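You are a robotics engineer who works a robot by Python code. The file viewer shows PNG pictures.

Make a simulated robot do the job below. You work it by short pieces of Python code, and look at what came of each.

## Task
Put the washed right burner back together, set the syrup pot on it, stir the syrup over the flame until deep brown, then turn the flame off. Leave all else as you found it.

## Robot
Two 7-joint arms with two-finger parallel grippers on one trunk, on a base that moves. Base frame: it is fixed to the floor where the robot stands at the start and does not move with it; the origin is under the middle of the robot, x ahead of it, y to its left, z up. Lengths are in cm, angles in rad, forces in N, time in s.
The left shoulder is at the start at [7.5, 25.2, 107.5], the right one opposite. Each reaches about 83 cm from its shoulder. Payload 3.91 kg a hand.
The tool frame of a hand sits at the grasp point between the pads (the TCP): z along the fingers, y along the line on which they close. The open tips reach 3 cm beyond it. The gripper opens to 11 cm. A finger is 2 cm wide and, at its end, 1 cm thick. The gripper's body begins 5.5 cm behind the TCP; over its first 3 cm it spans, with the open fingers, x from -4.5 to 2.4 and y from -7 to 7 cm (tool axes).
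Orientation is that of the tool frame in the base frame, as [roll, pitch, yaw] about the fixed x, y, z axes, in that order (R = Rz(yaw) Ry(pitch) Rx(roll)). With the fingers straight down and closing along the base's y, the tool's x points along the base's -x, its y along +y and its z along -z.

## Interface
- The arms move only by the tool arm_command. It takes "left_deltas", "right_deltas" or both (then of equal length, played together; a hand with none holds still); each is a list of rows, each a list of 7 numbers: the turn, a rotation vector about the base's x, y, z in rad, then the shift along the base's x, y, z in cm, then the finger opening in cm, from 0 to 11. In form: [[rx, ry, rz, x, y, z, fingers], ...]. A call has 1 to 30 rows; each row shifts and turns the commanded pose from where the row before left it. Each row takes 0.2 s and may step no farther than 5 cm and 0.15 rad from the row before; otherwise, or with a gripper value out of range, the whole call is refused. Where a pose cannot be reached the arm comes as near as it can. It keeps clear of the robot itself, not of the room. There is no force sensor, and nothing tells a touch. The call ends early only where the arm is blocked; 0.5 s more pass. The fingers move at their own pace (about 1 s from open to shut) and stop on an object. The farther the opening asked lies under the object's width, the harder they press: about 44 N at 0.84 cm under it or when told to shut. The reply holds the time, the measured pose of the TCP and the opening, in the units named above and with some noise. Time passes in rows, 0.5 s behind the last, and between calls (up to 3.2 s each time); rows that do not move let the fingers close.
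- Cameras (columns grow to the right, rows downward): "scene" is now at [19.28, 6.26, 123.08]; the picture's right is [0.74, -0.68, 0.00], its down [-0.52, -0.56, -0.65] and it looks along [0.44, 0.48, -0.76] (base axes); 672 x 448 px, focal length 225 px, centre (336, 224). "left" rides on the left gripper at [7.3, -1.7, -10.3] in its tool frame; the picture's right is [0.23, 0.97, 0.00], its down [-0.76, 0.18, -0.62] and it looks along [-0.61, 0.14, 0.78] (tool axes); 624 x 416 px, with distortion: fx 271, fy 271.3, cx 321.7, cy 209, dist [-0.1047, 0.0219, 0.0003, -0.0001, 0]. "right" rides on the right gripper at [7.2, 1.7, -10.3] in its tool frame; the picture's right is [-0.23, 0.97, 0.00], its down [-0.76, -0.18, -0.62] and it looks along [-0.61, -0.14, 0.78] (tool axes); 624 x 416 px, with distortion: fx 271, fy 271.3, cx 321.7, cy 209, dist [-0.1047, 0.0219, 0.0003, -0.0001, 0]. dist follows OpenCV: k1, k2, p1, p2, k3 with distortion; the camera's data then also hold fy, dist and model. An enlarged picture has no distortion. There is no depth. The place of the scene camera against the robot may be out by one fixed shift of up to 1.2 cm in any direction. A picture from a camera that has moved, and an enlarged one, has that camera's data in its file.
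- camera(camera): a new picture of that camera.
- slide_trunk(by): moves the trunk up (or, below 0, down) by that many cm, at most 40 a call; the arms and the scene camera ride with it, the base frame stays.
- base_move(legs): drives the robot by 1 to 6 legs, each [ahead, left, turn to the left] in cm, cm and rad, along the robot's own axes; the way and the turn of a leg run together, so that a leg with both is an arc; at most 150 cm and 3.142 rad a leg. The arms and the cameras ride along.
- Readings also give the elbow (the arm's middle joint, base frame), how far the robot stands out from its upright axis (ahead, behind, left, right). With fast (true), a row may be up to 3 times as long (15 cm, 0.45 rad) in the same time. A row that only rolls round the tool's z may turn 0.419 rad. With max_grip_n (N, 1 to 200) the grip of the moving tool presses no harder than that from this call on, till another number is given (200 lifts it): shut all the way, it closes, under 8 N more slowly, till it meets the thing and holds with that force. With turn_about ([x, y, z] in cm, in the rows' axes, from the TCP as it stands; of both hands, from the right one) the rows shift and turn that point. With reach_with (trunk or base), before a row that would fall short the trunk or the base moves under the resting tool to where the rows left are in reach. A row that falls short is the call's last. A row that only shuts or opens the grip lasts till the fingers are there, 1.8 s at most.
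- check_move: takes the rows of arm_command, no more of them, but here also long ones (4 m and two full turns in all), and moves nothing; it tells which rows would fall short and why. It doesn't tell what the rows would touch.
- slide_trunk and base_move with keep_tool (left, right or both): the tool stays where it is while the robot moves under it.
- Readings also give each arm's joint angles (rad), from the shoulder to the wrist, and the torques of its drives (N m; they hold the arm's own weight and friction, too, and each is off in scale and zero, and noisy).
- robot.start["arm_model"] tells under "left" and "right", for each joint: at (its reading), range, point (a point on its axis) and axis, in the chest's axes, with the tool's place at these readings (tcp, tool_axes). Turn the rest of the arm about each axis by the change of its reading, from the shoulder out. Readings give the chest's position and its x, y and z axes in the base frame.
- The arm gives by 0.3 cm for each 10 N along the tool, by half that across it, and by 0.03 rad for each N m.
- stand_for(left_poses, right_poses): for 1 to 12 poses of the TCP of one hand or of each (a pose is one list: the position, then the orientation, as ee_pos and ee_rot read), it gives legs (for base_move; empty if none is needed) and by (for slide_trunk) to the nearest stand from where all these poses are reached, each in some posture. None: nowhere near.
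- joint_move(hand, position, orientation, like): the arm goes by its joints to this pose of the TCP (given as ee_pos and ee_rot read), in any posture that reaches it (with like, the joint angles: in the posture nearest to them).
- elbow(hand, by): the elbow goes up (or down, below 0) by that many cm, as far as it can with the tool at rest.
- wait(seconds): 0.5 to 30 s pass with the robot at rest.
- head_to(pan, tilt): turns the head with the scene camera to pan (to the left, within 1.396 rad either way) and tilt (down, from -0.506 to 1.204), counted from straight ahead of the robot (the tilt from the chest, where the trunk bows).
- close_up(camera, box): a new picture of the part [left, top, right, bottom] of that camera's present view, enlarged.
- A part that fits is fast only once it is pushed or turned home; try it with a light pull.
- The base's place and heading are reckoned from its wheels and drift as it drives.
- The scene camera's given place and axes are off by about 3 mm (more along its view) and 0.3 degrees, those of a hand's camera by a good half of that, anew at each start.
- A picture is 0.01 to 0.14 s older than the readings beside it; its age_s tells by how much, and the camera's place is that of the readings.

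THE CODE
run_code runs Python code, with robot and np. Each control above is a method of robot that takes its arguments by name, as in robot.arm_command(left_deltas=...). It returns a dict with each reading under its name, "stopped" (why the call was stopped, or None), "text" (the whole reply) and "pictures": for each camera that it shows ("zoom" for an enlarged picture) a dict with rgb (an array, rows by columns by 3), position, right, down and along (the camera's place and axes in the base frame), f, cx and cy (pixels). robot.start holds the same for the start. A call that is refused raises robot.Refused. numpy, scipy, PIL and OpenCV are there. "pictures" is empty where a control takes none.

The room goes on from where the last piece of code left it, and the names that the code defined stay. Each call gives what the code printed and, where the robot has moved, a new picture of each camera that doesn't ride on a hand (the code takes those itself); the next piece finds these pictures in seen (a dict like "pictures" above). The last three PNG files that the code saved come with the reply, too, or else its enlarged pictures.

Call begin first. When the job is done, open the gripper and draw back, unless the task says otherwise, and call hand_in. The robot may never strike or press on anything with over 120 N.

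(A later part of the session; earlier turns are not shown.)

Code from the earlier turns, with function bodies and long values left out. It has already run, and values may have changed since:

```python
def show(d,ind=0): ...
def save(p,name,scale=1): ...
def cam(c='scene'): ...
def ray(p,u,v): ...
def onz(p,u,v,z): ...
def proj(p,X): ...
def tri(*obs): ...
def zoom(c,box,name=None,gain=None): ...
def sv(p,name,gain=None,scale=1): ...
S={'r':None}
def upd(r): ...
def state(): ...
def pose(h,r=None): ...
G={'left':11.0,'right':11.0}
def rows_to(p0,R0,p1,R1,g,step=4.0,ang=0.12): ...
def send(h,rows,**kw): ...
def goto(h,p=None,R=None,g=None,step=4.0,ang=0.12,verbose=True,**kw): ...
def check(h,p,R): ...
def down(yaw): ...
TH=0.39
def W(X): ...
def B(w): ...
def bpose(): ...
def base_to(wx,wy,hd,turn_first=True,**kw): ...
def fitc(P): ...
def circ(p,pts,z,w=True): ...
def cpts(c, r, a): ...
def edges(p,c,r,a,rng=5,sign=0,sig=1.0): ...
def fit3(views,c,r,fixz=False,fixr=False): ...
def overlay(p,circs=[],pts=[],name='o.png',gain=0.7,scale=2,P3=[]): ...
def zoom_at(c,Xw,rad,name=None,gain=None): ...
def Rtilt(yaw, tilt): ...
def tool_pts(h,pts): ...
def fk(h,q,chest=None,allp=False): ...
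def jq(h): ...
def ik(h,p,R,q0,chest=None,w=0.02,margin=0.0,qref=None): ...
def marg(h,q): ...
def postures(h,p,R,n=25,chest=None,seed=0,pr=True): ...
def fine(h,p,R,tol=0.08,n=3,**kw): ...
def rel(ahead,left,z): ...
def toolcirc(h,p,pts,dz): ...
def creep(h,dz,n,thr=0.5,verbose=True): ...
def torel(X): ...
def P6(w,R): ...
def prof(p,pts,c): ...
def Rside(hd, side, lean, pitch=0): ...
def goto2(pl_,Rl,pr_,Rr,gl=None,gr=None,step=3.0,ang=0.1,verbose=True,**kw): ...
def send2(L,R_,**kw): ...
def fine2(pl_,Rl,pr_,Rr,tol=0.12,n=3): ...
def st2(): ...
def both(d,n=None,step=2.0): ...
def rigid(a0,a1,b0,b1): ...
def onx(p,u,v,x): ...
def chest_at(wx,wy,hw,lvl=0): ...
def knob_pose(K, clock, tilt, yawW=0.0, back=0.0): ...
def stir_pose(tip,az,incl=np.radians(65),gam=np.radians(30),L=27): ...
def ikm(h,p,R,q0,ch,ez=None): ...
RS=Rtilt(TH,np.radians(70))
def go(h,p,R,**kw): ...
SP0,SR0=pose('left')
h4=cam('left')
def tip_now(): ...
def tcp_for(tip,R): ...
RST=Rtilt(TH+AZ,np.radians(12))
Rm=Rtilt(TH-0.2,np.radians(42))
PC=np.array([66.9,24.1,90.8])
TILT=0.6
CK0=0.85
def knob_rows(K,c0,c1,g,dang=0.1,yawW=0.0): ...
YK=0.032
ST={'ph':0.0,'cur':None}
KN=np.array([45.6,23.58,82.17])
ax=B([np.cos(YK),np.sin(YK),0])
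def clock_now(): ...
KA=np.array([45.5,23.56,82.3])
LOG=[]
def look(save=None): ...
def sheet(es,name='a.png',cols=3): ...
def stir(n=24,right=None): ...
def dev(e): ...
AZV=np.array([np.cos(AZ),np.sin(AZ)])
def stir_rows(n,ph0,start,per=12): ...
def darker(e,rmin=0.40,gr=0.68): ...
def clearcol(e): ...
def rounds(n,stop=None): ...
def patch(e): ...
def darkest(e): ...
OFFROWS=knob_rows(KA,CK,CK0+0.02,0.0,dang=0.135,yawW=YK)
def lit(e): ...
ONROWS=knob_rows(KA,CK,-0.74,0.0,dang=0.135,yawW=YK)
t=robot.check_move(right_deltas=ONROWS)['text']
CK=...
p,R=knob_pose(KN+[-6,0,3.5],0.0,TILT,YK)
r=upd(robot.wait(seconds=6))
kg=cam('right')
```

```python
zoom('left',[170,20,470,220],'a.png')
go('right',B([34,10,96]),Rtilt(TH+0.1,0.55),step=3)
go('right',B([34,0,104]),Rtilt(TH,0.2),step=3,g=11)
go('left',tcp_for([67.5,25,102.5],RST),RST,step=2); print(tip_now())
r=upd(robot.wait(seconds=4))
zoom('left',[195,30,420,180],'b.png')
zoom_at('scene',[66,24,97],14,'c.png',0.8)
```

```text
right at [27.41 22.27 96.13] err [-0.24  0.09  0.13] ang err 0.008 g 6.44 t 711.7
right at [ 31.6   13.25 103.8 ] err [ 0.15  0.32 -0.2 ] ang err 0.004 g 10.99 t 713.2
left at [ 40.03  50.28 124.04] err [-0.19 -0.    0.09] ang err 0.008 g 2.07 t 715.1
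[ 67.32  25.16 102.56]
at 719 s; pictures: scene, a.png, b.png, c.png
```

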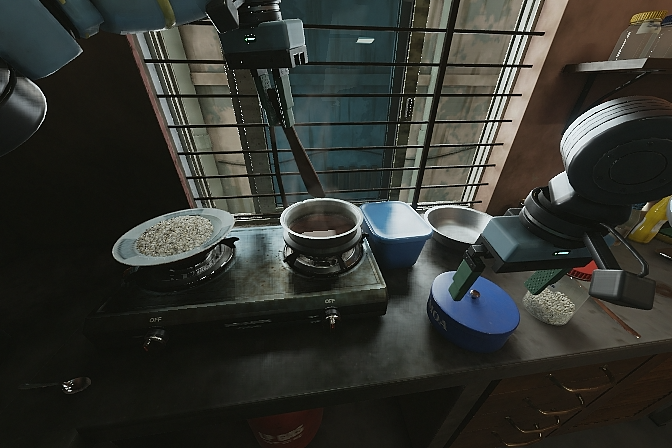

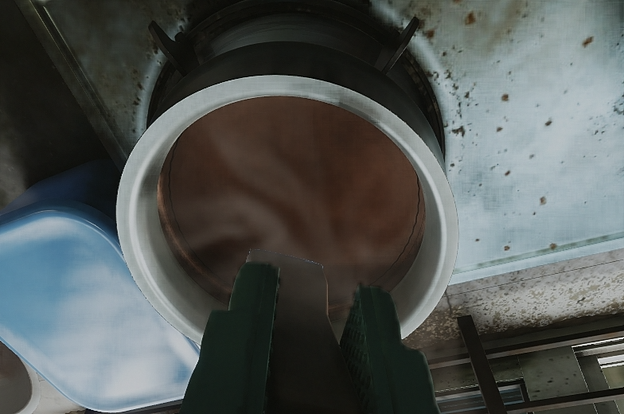

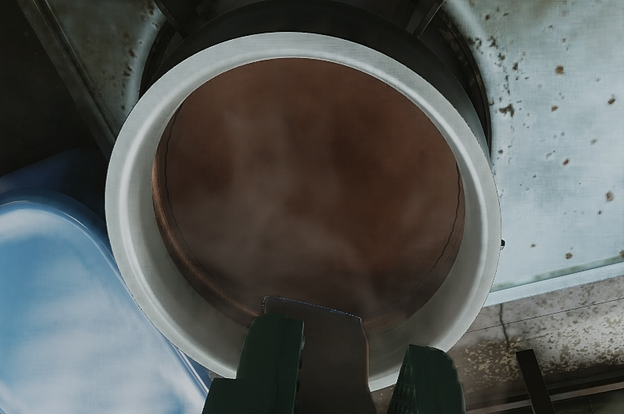

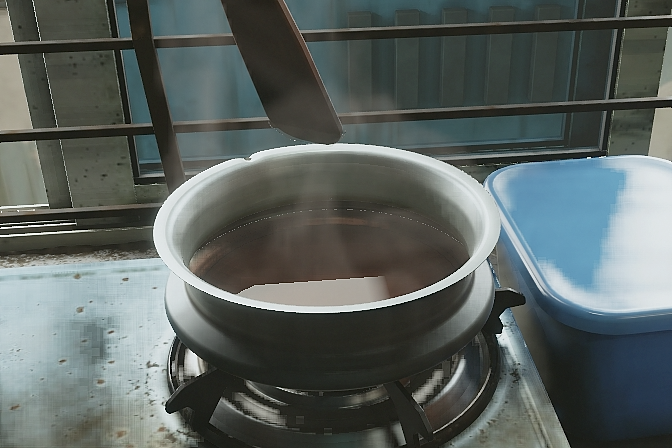

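```python
go('left',tcp_for([66,27,104],RST),RST,step=2)
base_to(-19,30,bpose()[2])
robot.head_to(pan=0.25,tilt=0.6)
go('left',tcp_for([62,34,104],Rm),Rm,step=3,ang=0.1); print(tip_now())
go('left',B([44,40.7,104]),RS,step=3,ang=0.1); print(tip_now())
go('left',SP0+[0,0,6.1],SR0,step=2.5); print(tip_now(),jq('left'),W(np.array(S['r']['left_elbow'])))
h6=cam('left'); sv(h6,'a.png',0.7,1.5)
zs_s3=zoom_at('scene',[54,40,88],16,'c.png',0.7)
```

```text
left at [ 38.04  51.48 125.16] err [-0.03 -0.08 -0.29] ang err 0.004 g 2.07 t 719.9
base W [-18.96  30.27] hd 0.099 t 721.4
left at [ 23.35  51.04 116.32] err [0.36 0.05 0.14] ang err 0.002 g 2.07 t 724.4
[ 62.34  33.91 104.12]
left at [ 25.08  54.48 103.86] err [-0.14  0.11 -0.14] ang err 0.004 g 2.07 t 726.1
[ 68.88  40.75 103.35]
left at [24.45 53.7  92.96] err [ 0.13 -0.22 -0.06] ang err 0.005 g 2.07 t 727.5
[68.   40.27 92.48] [ 2.17  0.94 -1.92  2.26  0.18 -1.54  1.83] [ 23.77  70.22 107.59]
at 728 s; pictures: scene, a.png, c.png
```

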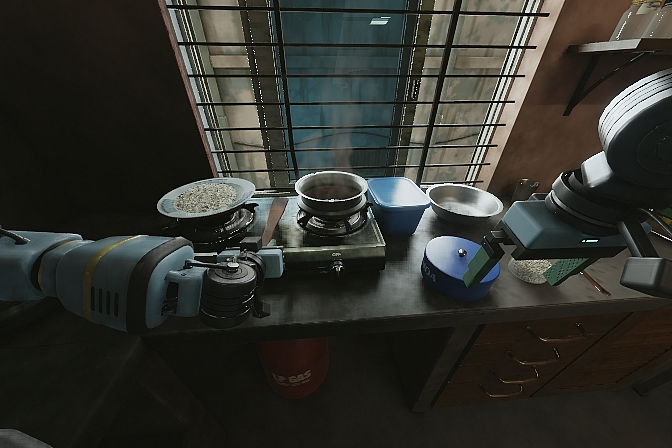

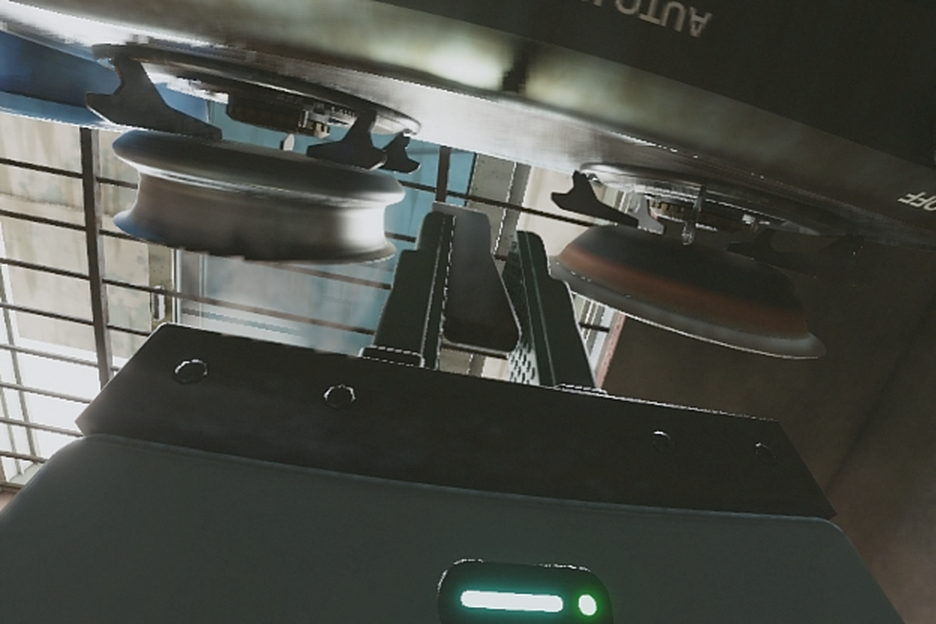

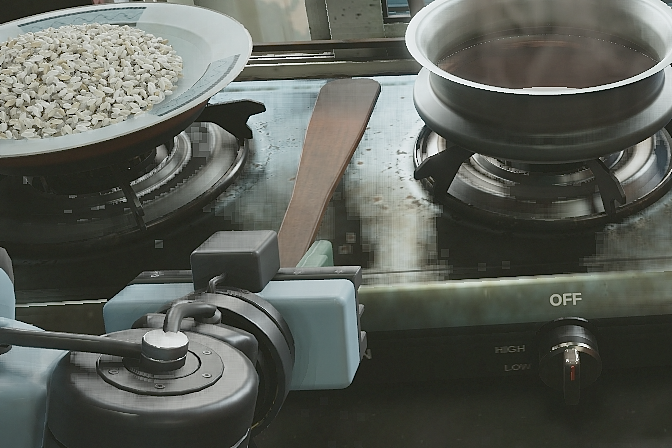

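```python
tg=SP0+B([0.1,0.2,0])
go('left',tg+[0,0,0.8],SR0,step=1.2)
fine('left',tg+[0,0,0.8],SR0,tol=0.15)
for i in range(5):
    r=send('left',[[0,0,0,0,0,-0.2,0]]); print(W(pose('left')[0]),r['left_joint torques'])
    if pose('left')[0][2]<SP0[2]+0.06 or r['left_joint torques'][0]<12: break
h7=cam('left'); sv(np.hstack([h4['rgb'],h7['rgb']]),'a.png',0.7)
zs_s3=zoom_at('scene',[54,40,88],16,'c.png',0.7)
```

```text
left at [24.42 54.15 87.82] err [0.08 0.01 0.1 ] ang err 0.004 g 2.07 t 729.6
left fine W [43.17 40.8  87.82] err [ 0.08 -0.03  0.1 ] ang 0.004 g 2.07 t 729.6
[43.07 40.87 87.66] [13.55, -0.57, 6.99, 1.75, -0.92, -0.42, -0.31]
[43.1  40.87 87.38] [13.45, -0.73, 7.23, 1.54, -0.81, -0.42, -0.34]
[43.13 40.88 87.35] [13.75, 0.14, 6.54, 1.78, -0.85, -0.39, -0.29]
[43.15 40.9  87.  ] [12.8, 0.07, 6.37, 2.25, -0.32, -0.27, -0.33]
[43.14 40.86 86.78] [12.44, 0.2, 6.19, 2.13, 0.0, -0.16, -0.39]
at 733 s; pictures: scene, a.png, c.png
```

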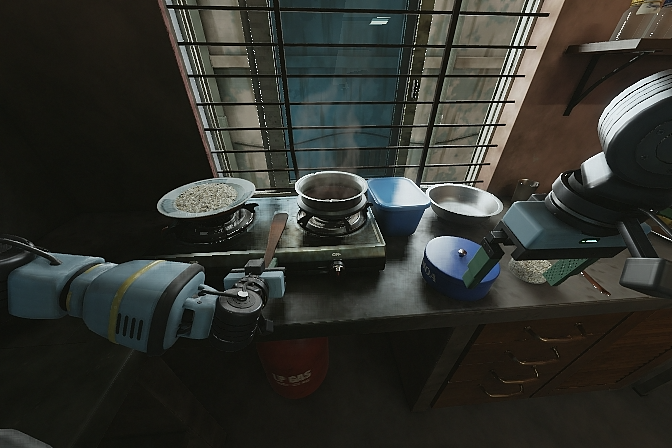

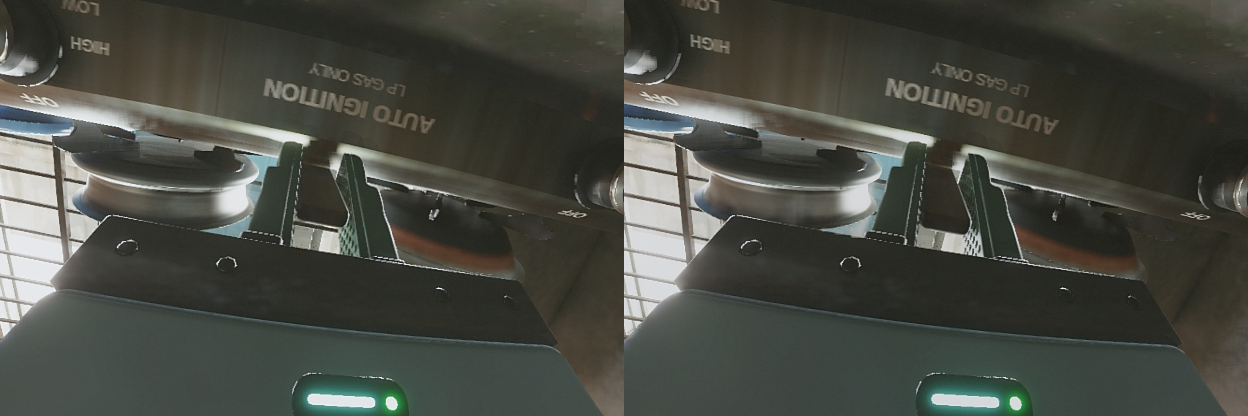

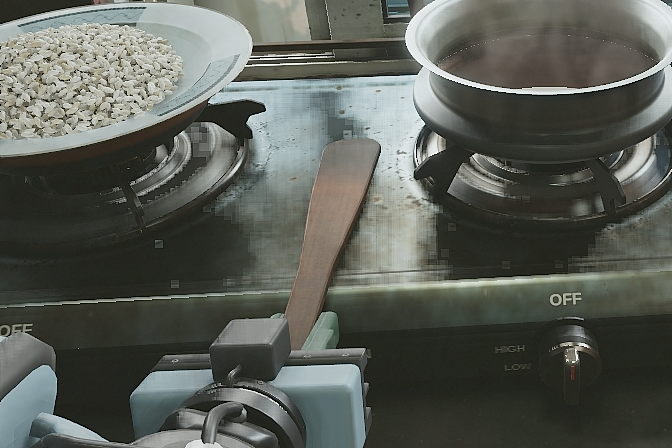

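```python
r=send('left',[[0,0,0,0,0,0.12,0]])
G['left']=6
r=send('left',[[0]*6+[3.0],[0]*6+[6]]); print(r['left_gripper_width'])
go('left',B([40,40.8,92]),SR0,step=1.5)
go('left',B([38,44,100]),Rtilt(TH,0.7),step=3,g=11)
go('left',B([33,52,108]),Rtilt(TH,0.1),step=3)
go('right',B([24,-10,108]),down(TH-0.2),step=3)
r=upd(robot.wait(seconds=3))
pf=cam(); sv(pf,'a.png',0.7,1.5)
zoom_at('scene',[58,38,88],26,'b.png',0.7)
zoom_at('scene',[56,23.5,87],13,'c.png',0.7)
print(r['text'])
```

```text
5.98
left at [21.24 53.35 92.  ] err [-0.24  0.41  0.  ] ang err 0.004 g 5.98 t 736.3
left at [ 18.43  55.09 100.11] err [ 0.01 -0.05  0.11] ang err 0.002 g 11.03 t 737.7
left at [ 10.81  60.42 107.88] err [ 0.06 -0.22 -0.12] ang err 0.003 g 11.03 t 739.2
right at [ 25.95  -0.11 107.96] err [-0.05  0.01 -0.04] ang err 0.002 g 10.99 t 741.1
t: 744.1
left_ee_pos: [10.82, 60.43, 107.85]
left_ee_rot: [3.141, 0.099, -2.75]
left_gripper_width: 11.03
left_joint angles: [2.576, 1.183, -1.534, 1.981, 1.84, -1.88, 1.127]
left_joint torques: [10.68, -5.14, 6.96, -1.38, 0.1, 0.0, -0.32]
left_elbow: [-13.27, 77.71, 115.51]
right_ee_pos: [25.94, -0.11, 107.96]
right_ee_rot: [-3.14, 0.001, -2.951]
right_gripper_width: 10.99
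right_joint angles: [2.473, 0.784, -1.524, 1.606, 1.845, -1.859, 0.775]
right_joint torques: [17.08, -2.12, 7.34, -1.88, -0.05, 0.11, 0.04]
right_elbow: [6.98, -22.37, 117.28]
trunk travel left (down, up): [-34.4, 17.0]
robot x, y, heading: [-29.08, 20.78, 0.099]
stands out: [57.7, 30.7, 61.7, 53.5]
chest position: [-23.21, 21.35, 109.22]
chest axes: [[0.8533, 0.085, -0.5144], [-0.0991, 0.9951, 0.0], [0.5118, 0.051, 0.8576]]
head pan, tilt: [0.251, 0.599]
at 744 s; pictures: scene, a.png, b.png, c.png
```

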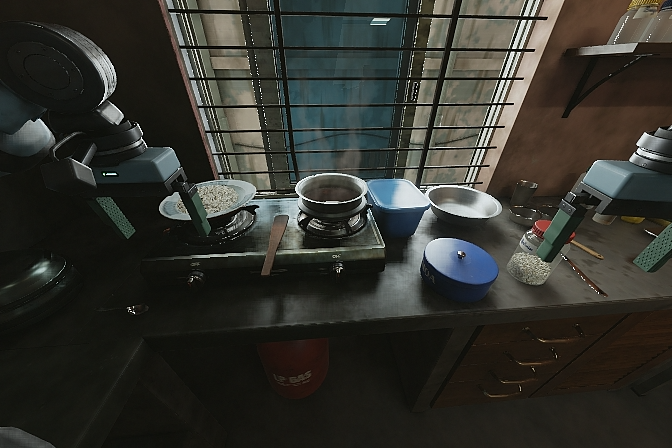

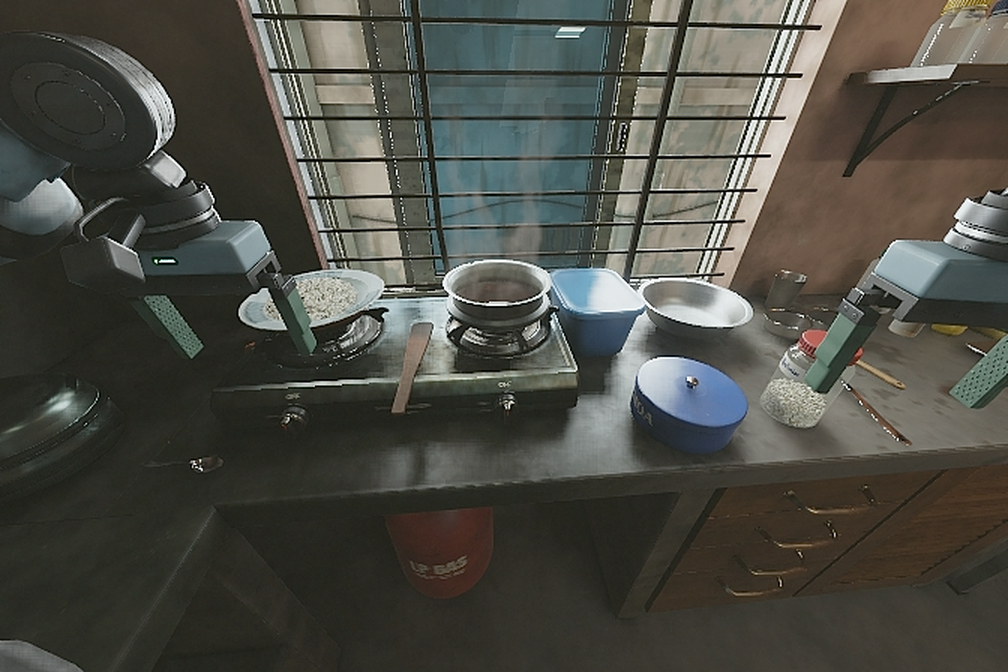

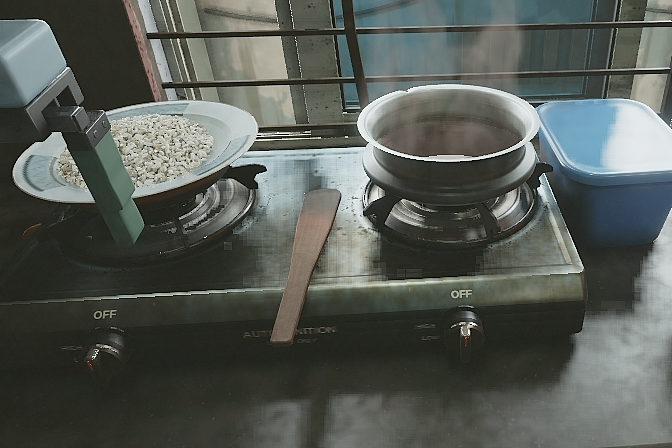

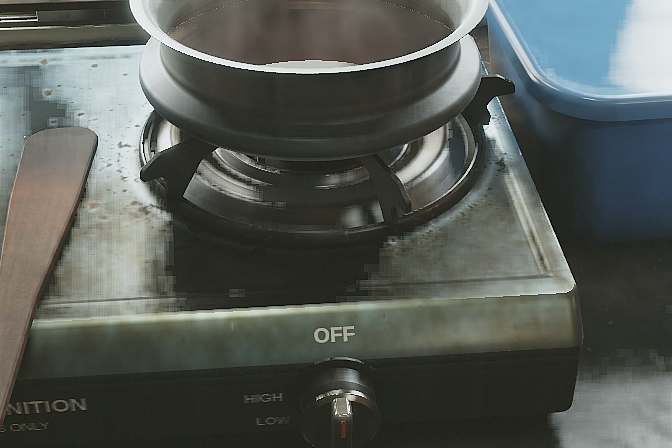

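```python
robot.head_to(pan=-0.6,tilt=0.55); a=cam()
base_to(-19,25,TH+1.2)
robot.head_to(pan=0.0,tilt=0.6); b=cam()
sv(np.hstack([a['rgb'],b['rgb']]),'a.png',0.6)
```

```text
base W [-19.39  25.09] hd 1.593 t 750.9
at 752 s; pictures: scene, a.png
```

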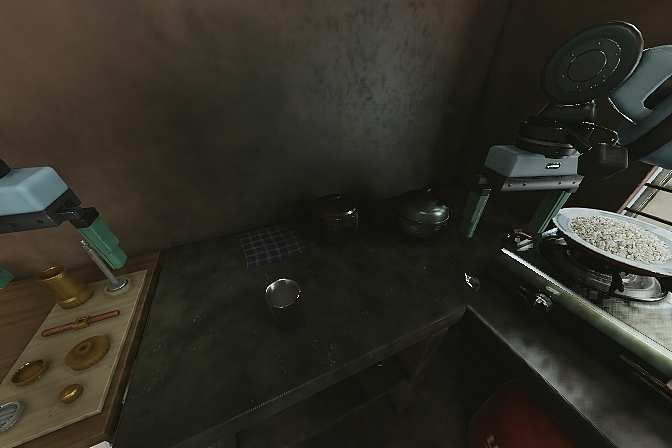

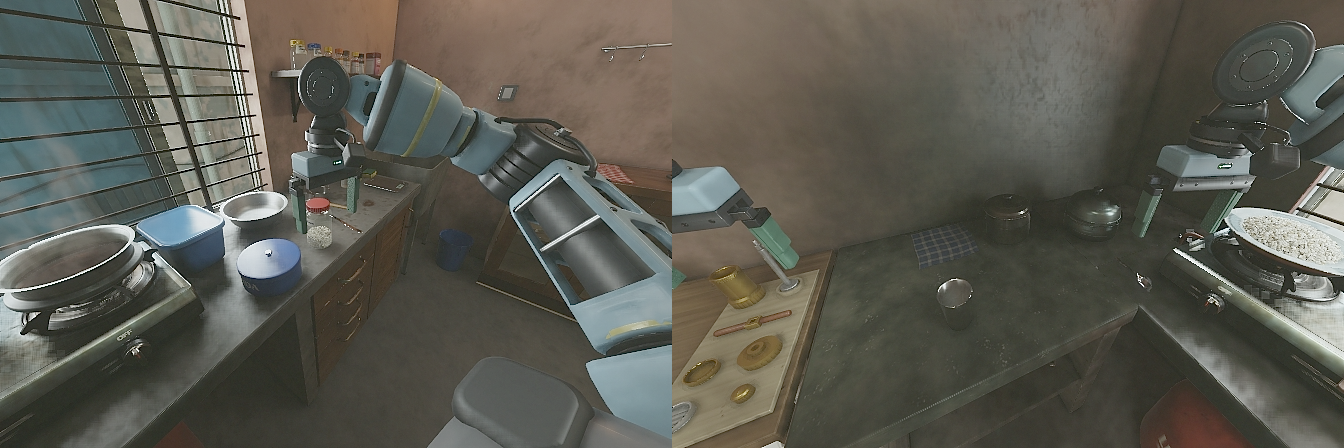

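Request:
hand_in()

```text
Handed in.
```

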